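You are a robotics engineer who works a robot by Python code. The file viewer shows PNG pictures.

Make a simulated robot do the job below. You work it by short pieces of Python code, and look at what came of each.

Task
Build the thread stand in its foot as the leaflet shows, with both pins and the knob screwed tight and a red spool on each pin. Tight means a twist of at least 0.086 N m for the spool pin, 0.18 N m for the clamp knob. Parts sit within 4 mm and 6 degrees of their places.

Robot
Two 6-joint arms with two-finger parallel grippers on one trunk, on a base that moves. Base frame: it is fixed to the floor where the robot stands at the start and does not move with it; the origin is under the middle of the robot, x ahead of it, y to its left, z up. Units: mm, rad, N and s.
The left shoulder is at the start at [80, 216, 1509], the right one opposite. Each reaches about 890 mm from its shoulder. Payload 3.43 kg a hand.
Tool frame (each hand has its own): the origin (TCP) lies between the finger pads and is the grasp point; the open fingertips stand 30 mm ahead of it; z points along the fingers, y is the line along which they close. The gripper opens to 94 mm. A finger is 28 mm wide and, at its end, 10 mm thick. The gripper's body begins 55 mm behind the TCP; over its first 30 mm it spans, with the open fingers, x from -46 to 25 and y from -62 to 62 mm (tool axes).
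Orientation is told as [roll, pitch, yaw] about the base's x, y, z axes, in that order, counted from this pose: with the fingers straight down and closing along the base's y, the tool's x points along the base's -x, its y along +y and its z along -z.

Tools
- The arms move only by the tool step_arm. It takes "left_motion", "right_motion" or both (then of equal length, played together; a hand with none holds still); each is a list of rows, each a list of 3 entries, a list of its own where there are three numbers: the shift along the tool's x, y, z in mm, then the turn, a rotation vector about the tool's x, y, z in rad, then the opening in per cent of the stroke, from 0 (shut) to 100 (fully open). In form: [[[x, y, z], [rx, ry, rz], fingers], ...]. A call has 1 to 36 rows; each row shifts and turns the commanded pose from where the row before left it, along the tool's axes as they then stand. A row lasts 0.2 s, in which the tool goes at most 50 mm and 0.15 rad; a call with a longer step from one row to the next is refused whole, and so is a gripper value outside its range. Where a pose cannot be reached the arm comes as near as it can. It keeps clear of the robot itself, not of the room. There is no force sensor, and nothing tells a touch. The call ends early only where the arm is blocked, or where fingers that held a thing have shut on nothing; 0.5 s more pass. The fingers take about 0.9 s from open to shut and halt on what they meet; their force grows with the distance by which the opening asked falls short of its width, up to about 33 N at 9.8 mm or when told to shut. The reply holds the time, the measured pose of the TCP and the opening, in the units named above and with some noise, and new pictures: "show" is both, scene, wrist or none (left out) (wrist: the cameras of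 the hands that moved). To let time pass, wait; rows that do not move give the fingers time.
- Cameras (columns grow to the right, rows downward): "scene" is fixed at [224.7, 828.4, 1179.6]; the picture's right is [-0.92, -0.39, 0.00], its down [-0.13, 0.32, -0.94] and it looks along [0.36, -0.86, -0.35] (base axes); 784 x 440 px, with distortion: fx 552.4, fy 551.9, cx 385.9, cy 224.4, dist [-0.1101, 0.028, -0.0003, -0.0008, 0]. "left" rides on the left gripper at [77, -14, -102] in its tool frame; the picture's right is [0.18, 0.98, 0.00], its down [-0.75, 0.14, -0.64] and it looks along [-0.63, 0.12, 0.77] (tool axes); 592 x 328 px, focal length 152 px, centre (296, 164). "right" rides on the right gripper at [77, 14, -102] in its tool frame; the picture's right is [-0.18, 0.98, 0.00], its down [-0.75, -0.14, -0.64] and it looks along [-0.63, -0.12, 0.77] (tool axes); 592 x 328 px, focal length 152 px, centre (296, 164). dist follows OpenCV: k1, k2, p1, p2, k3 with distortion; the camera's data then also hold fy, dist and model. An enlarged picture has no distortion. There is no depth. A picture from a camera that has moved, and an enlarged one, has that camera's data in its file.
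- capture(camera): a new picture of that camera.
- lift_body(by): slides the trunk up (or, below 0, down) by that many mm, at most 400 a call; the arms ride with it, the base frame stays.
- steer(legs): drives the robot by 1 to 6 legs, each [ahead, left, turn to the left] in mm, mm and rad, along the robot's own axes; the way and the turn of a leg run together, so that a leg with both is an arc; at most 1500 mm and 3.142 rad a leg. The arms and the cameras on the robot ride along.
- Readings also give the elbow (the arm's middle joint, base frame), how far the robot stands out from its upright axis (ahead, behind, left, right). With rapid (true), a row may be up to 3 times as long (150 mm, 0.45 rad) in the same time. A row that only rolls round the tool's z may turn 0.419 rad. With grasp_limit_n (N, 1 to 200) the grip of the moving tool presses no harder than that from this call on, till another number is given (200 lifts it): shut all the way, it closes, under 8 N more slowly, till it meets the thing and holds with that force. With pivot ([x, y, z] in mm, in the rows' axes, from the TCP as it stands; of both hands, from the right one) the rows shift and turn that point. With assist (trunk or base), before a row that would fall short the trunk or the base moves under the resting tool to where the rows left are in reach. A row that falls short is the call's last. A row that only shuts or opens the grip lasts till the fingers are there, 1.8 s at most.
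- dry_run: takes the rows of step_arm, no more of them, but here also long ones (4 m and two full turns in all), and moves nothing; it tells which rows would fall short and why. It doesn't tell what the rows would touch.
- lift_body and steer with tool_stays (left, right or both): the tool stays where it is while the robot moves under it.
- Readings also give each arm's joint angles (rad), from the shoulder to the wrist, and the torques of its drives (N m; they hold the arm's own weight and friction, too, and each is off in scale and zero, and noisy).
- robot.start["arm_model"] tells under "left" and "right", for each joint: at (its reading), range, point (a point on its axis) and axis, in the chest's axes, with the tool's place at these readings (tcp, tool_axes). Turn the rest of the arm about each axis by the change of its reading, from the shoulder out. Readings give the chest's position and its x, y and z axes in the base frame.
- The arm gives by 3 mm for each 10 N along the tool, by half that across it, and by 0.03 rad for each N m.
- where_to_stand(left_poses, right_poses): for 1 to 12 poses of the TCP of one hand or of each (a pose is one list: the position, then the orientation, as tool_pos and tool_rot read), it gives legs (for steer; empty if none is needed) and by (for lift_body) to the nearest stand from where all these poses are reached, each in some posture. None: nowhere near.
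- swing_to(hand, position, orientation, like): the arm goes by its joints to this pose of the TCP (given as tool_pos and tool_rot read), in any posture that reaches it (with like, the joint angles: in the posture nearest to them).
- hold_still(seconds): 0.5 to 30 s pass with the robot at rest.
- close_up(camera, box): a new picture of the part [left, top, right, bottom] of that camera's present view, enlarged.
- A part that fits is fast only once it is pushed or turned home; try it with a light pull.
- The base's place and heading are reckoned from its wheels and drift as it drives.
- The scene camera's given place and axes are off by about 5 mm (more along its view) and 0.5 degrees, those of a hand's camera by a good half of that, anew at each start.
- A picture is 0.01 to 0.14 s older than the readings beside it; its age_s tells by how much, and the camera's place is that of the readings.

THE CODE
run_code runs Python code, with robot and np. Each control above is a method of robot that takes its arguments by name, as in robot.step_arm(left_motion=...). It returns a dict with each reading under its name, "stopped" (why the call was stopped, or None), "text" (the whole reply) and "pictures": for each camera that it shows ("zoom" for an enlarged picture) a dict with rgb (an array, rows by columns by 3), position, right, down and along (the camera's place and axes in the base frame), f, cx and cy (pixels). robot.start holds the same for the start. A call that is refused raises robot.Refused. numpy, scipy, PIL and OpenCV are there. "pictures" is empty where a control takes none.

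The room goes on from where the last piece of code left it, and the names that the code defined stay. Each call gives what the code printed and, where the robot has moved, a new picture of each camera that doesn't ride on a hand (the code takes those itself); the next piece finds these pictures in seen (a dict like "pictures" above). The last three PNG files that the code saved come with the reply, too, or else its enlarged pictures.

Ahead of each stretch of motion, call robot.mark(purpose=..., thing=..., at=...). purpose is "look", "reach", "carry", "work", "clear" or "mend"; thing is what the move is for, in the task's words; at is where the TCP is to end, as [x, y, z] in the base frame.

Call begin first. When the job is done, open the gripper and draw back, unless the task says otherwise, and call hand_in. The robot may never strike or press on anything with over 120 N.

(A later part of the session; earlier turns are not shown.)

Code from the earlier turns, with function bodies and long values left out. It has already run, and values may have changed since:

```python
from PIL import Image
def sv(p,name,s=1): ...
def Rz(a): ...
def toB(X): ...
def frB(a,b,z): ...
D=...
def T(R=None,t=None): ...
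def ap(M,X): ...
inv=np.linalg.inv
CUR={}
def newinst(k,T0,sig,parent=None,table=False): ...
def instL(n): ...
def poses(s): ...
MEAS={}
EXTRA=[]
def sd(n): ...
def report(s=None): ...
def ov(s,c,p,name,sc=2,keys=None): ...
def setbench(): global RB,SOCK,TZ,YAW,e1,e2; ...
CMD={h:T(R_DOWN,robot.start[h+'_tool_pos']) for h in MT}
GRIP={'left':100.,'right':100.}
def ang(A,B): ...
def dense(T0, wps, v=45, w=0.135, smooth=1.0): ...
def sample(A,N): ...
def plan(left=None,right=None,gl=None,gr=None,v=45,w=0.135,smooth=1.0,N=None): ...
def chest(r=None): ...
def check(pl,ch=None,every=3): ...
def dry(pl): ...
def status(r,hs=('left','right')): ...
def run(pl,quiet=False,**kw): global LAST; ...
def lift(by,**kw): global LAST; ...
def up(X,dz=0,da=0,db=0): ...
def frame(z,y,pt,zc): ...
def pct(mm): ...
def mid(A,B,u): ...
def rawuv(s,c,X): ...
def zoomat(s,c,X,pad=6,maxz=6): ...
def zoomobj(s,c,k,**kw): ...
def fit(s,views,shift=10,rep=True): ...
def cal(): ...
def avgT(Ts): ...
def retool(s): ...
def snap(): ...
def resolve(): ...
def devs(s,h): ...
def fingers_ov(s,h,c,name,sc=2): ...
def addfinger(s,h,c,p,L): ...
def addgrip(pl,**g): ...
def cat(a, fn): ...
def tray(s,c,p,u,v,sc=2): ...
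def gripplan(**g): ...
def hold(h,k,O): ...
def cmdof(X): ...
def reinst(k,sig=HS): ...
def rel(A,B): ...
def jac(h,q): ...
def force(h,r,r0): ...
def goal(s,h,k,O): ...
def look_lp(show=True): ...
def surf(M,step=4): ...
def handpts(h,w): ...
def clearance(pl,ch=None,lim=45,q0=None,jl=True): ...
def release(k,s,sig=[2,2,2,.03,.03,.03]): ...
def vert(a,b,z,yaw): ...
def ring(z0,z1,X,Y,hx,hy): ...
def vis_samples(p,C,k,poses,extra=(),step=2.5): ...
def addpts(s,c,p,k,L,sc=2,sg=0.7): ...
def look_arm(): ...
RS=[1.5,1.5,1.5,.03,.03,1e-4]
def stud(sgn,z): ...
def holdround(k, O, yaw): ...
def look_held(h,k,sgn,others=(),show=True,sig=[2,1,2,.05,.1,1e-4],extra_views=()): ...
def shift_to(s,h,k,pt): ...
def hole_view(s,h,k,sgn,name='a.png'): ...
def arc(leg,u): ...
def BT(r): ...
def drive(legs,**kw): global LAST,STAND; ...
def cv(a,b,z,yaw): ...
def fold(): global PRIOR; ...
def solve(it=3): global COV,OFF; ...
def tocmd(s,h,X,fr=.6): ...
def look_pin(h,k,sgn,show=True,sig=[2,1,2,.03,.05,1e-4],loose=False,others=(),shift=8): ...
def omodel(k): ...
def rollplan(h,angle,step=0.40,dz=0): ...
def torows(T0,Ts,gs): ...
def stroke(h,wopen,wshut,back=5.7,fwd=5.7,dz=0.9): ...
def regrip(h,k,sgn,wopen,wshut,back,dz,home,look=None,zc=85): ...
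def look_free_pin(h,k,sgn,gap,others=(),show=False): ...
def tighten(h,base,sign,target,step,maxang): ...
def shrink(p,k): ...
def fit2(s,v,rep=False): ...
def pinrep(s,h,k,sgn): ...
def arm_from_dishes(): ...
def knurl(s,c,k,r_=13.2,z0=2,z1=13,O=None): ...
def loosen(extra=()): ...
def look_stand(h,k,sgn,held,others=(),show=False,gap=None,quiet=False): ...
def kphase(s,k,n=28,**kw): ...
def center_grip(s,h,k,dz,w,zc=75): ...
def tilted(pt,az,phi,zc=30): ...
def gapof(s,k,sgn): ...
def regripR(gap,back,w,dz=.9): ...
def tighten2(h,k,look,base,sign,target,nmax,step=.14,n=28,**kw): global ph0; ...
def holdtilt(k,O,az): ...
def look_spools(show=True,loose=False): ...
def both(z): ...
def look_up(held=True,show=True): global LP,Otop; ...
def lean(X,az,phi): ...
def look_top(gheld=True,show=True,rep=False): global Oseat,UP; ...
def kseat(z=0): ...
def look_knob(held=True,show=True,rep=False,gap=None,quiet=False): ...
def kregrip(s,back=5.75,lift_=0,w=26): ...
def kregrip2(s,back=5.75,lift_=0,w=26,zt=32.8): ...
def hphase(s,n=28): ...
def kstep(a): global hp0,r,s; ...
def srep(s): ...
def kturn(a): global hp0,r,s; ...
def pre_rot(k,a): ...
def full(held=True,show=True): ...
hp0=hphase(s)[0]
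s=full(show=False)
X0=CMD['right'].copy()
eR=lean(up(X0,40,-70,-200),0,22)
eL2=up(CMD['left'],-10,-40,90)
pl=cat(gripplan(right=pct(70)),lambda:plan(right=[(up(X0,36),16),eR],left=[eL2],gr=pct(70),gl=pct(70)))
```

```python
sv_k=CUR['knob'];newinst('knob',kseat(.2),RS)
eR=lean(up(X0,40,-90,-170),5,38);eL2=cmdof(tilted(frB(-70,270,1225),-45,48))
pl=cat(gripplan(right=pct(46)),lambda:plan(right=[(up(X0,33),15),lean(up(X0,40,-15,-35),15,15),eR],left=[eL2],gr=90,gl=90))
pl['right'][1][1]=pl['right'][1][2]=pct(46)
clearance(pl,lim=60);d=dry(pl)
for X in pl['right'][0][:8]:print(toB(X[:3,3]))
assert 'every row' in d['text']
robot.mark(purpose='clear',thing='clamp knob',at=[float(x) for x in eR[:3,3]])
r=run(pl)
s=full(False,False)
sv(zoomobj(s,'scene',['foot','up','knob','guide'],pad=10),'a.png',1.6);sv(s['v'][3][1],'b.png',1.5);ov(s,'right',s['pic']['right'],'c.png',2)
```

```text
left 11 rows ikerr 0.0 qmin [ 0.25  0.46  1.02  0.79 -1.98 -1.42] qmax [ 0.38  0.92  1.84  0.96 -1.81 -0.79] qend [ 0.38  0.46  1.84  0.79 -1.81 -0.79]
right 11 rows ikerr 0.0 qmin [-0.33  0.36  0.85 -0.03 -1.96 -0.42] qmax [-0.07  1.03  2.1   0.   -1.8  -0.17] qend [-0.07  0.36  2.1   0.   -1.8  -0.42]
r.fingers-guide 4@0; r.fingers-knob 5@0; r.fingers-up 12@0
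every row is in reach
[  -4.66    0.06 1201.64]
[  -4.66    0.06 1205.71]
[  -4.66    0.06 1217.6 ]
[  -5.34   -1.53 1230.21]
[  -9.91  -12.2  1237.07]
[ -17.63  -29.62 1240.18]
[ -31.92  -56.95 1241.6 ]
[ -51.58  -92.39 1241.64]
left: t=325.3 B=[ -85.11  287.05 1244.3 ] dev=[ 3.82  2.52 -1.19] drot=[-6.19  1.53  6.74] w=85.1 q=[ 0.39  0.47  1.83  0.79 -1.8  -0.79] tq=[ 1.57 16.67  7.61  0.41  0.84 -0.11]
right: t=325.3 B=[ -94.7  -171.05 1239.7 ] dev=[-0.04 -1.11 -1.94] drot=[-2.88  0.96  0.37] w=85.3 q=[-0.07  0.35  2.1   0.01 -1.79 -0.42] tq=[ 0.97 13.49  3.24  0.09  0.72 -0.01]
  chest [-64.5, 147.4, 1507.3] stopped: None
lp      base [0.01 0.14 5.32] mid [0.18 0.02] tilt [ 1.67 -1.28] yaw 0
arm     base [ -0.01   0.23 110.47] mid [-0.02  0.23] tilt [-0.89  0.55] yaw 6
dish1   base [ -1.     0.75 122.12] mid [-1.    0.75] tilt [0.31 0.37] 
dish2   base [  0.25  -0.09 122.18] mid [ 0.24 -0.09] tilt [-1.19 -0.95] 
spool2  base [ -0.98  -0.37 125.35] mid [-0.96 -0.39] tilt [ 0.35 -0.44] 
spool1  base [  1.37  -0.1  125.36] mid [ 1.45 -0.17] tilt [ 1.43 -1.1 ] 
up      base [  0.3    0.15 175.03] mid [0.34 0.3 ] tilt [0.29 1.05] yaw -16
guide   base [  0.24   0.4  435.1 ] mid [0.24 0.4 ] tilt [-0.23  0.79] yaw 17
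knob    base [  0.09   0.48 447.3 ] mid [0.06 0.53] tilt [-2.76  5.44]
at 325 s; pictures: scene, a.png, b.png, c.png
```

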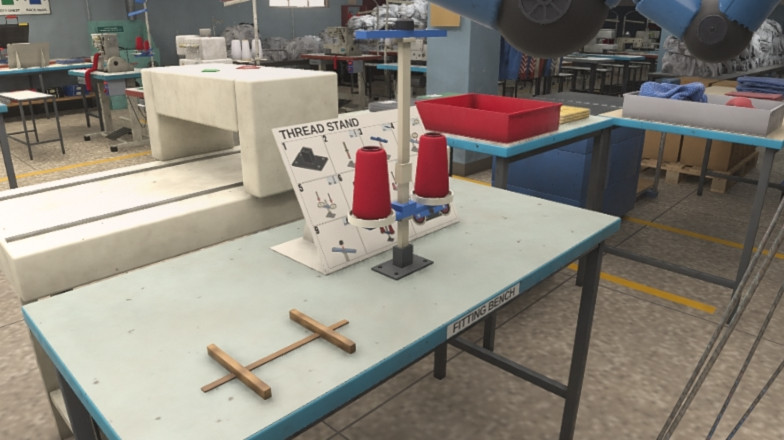

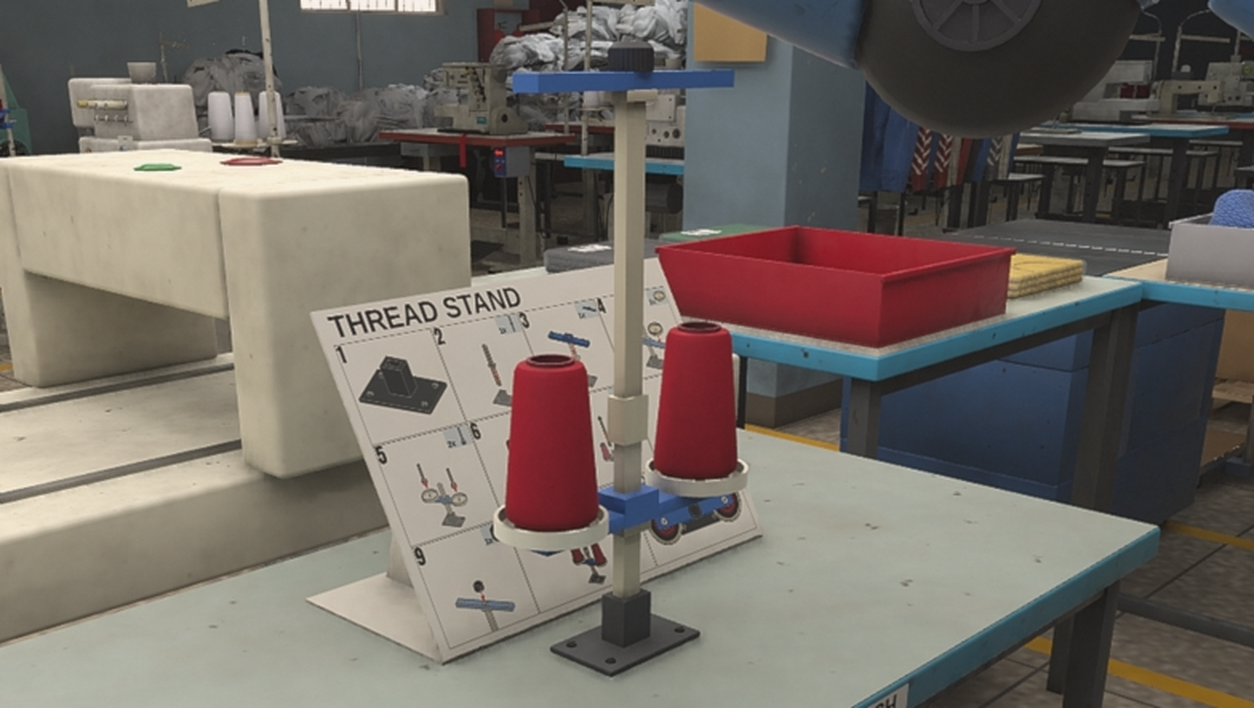

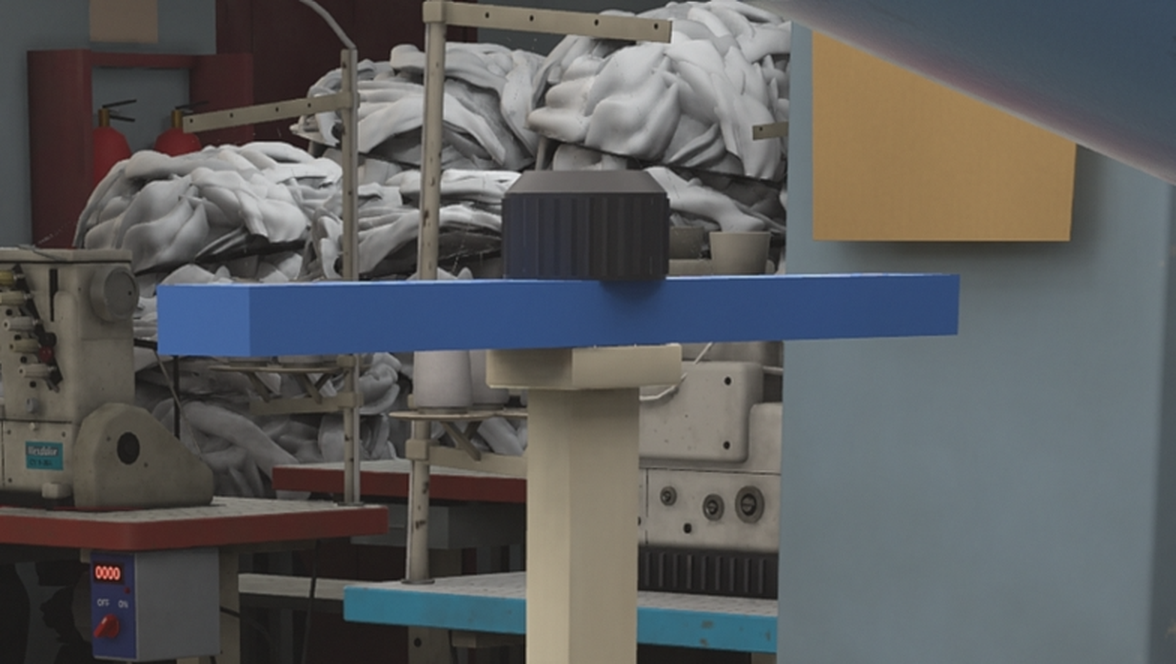

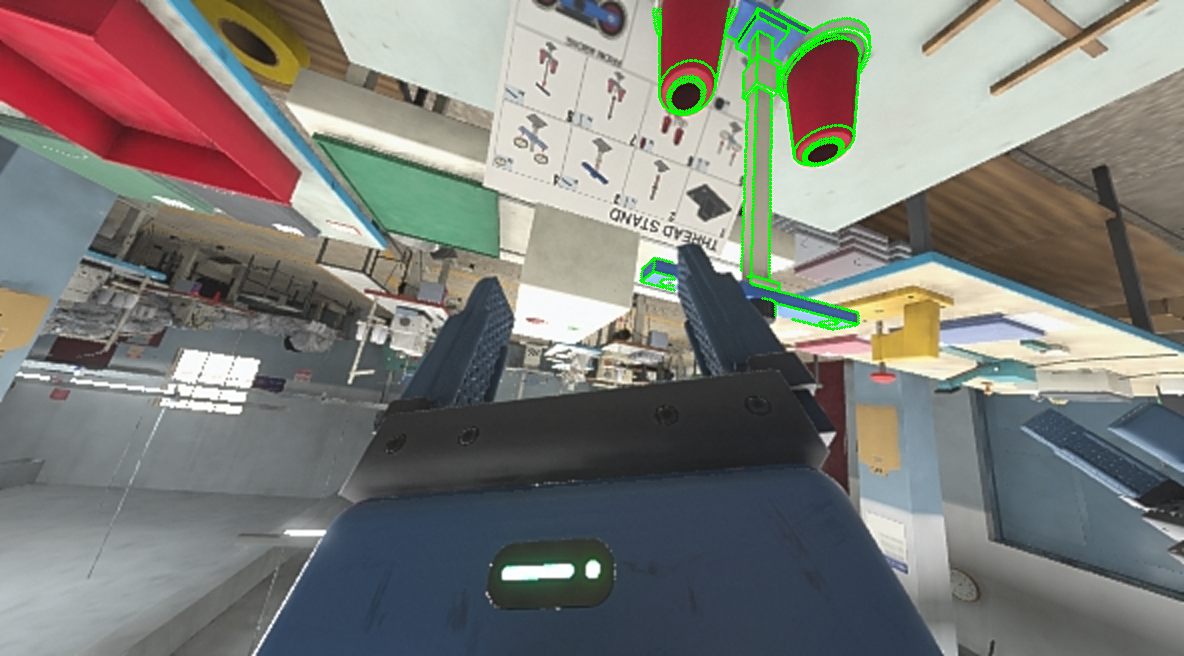

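```python
r=robot.hold_still(seconds=2);LAST=r
s=full(False,False)
clearance(gripplan(left=90,right=90),lim=170,jl=False)
a=robot.start['pictures']['scene']['rgb'];b=s['pic']['scene']['rgb'] if 'scene' in s['pic'] else robot.capture(camera='scene')['pictures']['scene']['rgb']
Image.fromarray(np.vstack([a,b])).resize((1176,1320),Image.LANCZOS).save('a.png')
```

```text
lp      base [-0.09  0.26  5.32] mid [0.1  0.07] tilt [ 1.82 -1.93] yaw 2
arm     base [ -0.05   0.33 110.51] mid [-0.06  0.33] tilt [-1.52  0.09] yaw 7
dish1   base [ -1.15   0.85 122.2 ] mid [-1.15  0.85] tilt [0.35 0.37] 
dish2   base [  0.18  -0.09 122.21] mid [ 0.18 -0.09] tilt [-1.36 -0.6 ] 
spool2  base [ -1.11  -0.28 125.4 ] mid [-1.08 -0.3 ] tilt [ 0.6  -0.33] 
spool1  base [  1.34  -0.17 125.42] mid [ 1.41 -0.2 ] tilt [ 1.29 -0.52] 
up      base [  0.21   0.21 175.06] mid [0.3  0.33] tilt [0.6  0.89] yaw -15
guide   base [  0.29   0.35 435.14] mid [0.27 0.35] tilt [-3.13  0.64] yaw 17
knob    base [  0.05   0.54 447.32] mid [0.03 0.58] tilt [-1.98  4.16] 
r.fingers-guide 87@0; r.fingers-knob 130@0; r.fingers-up 136@0; l.fingers-guide 164@0; r.body-guide 167@0
at 327 s; pictures: scene, a.png
```

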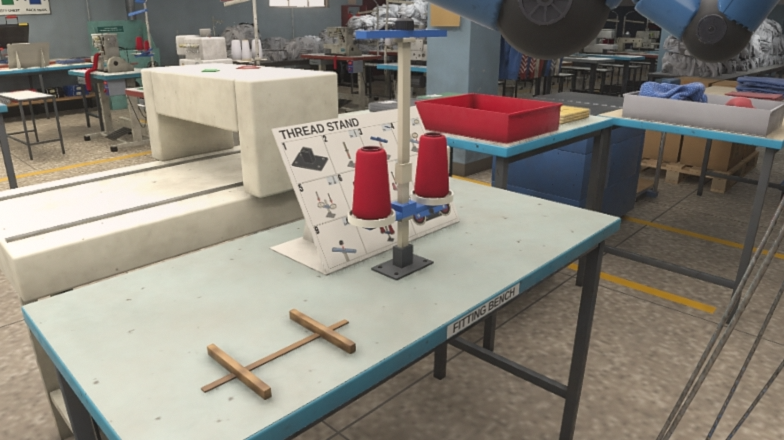

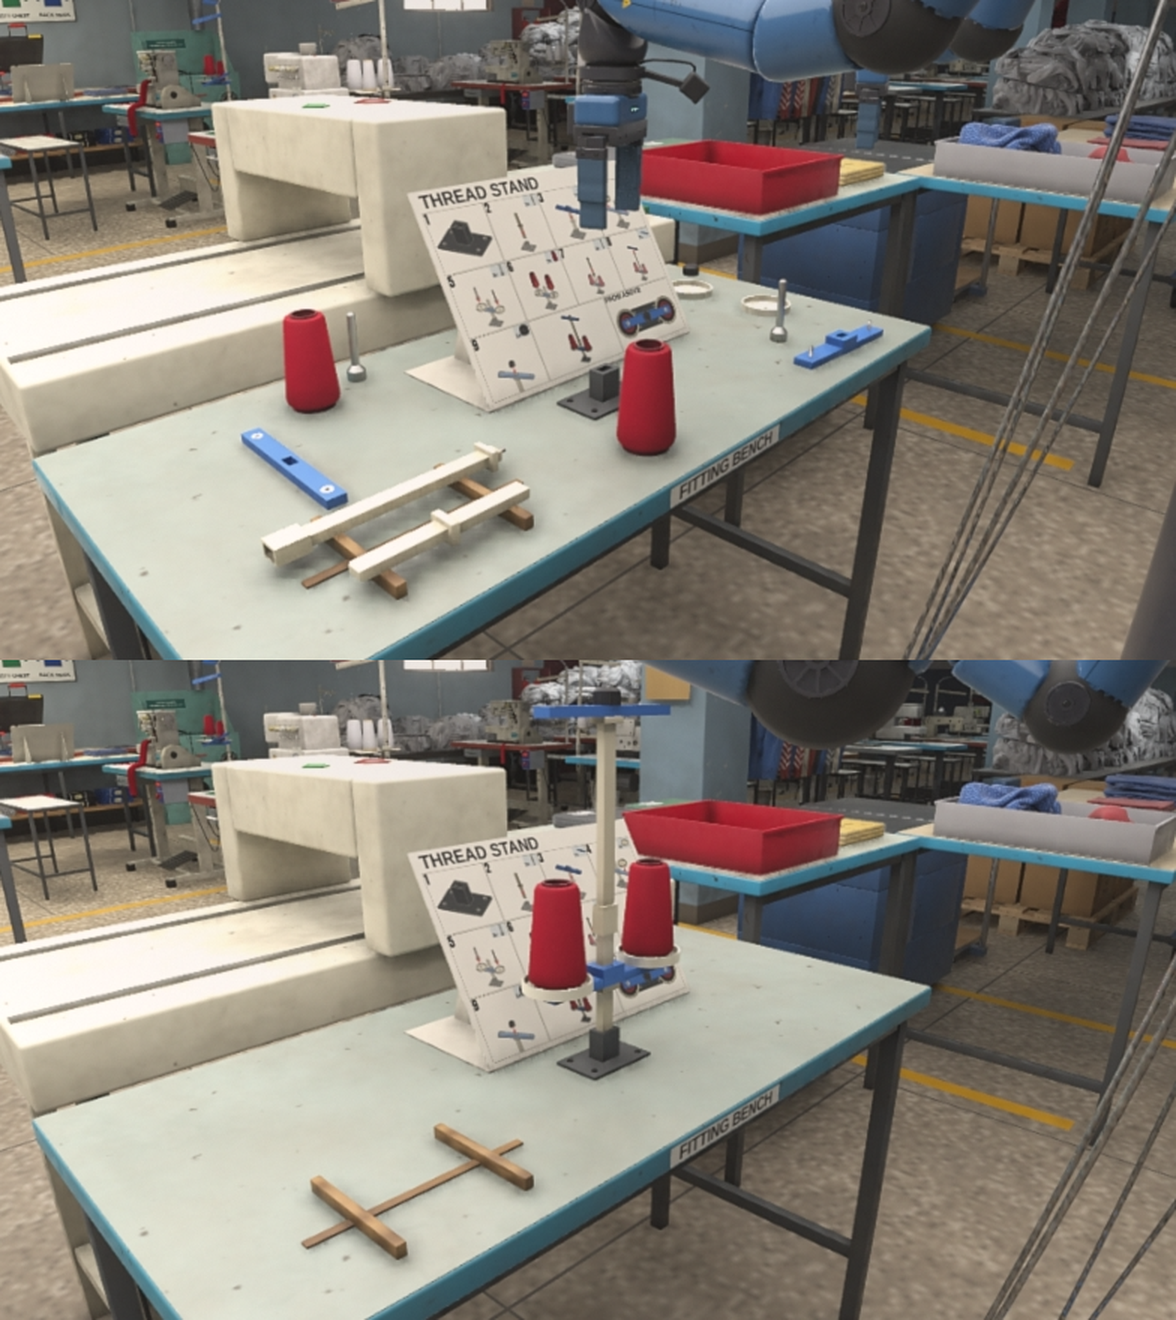

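Request:
hand_in()

```text
Handed in.
```

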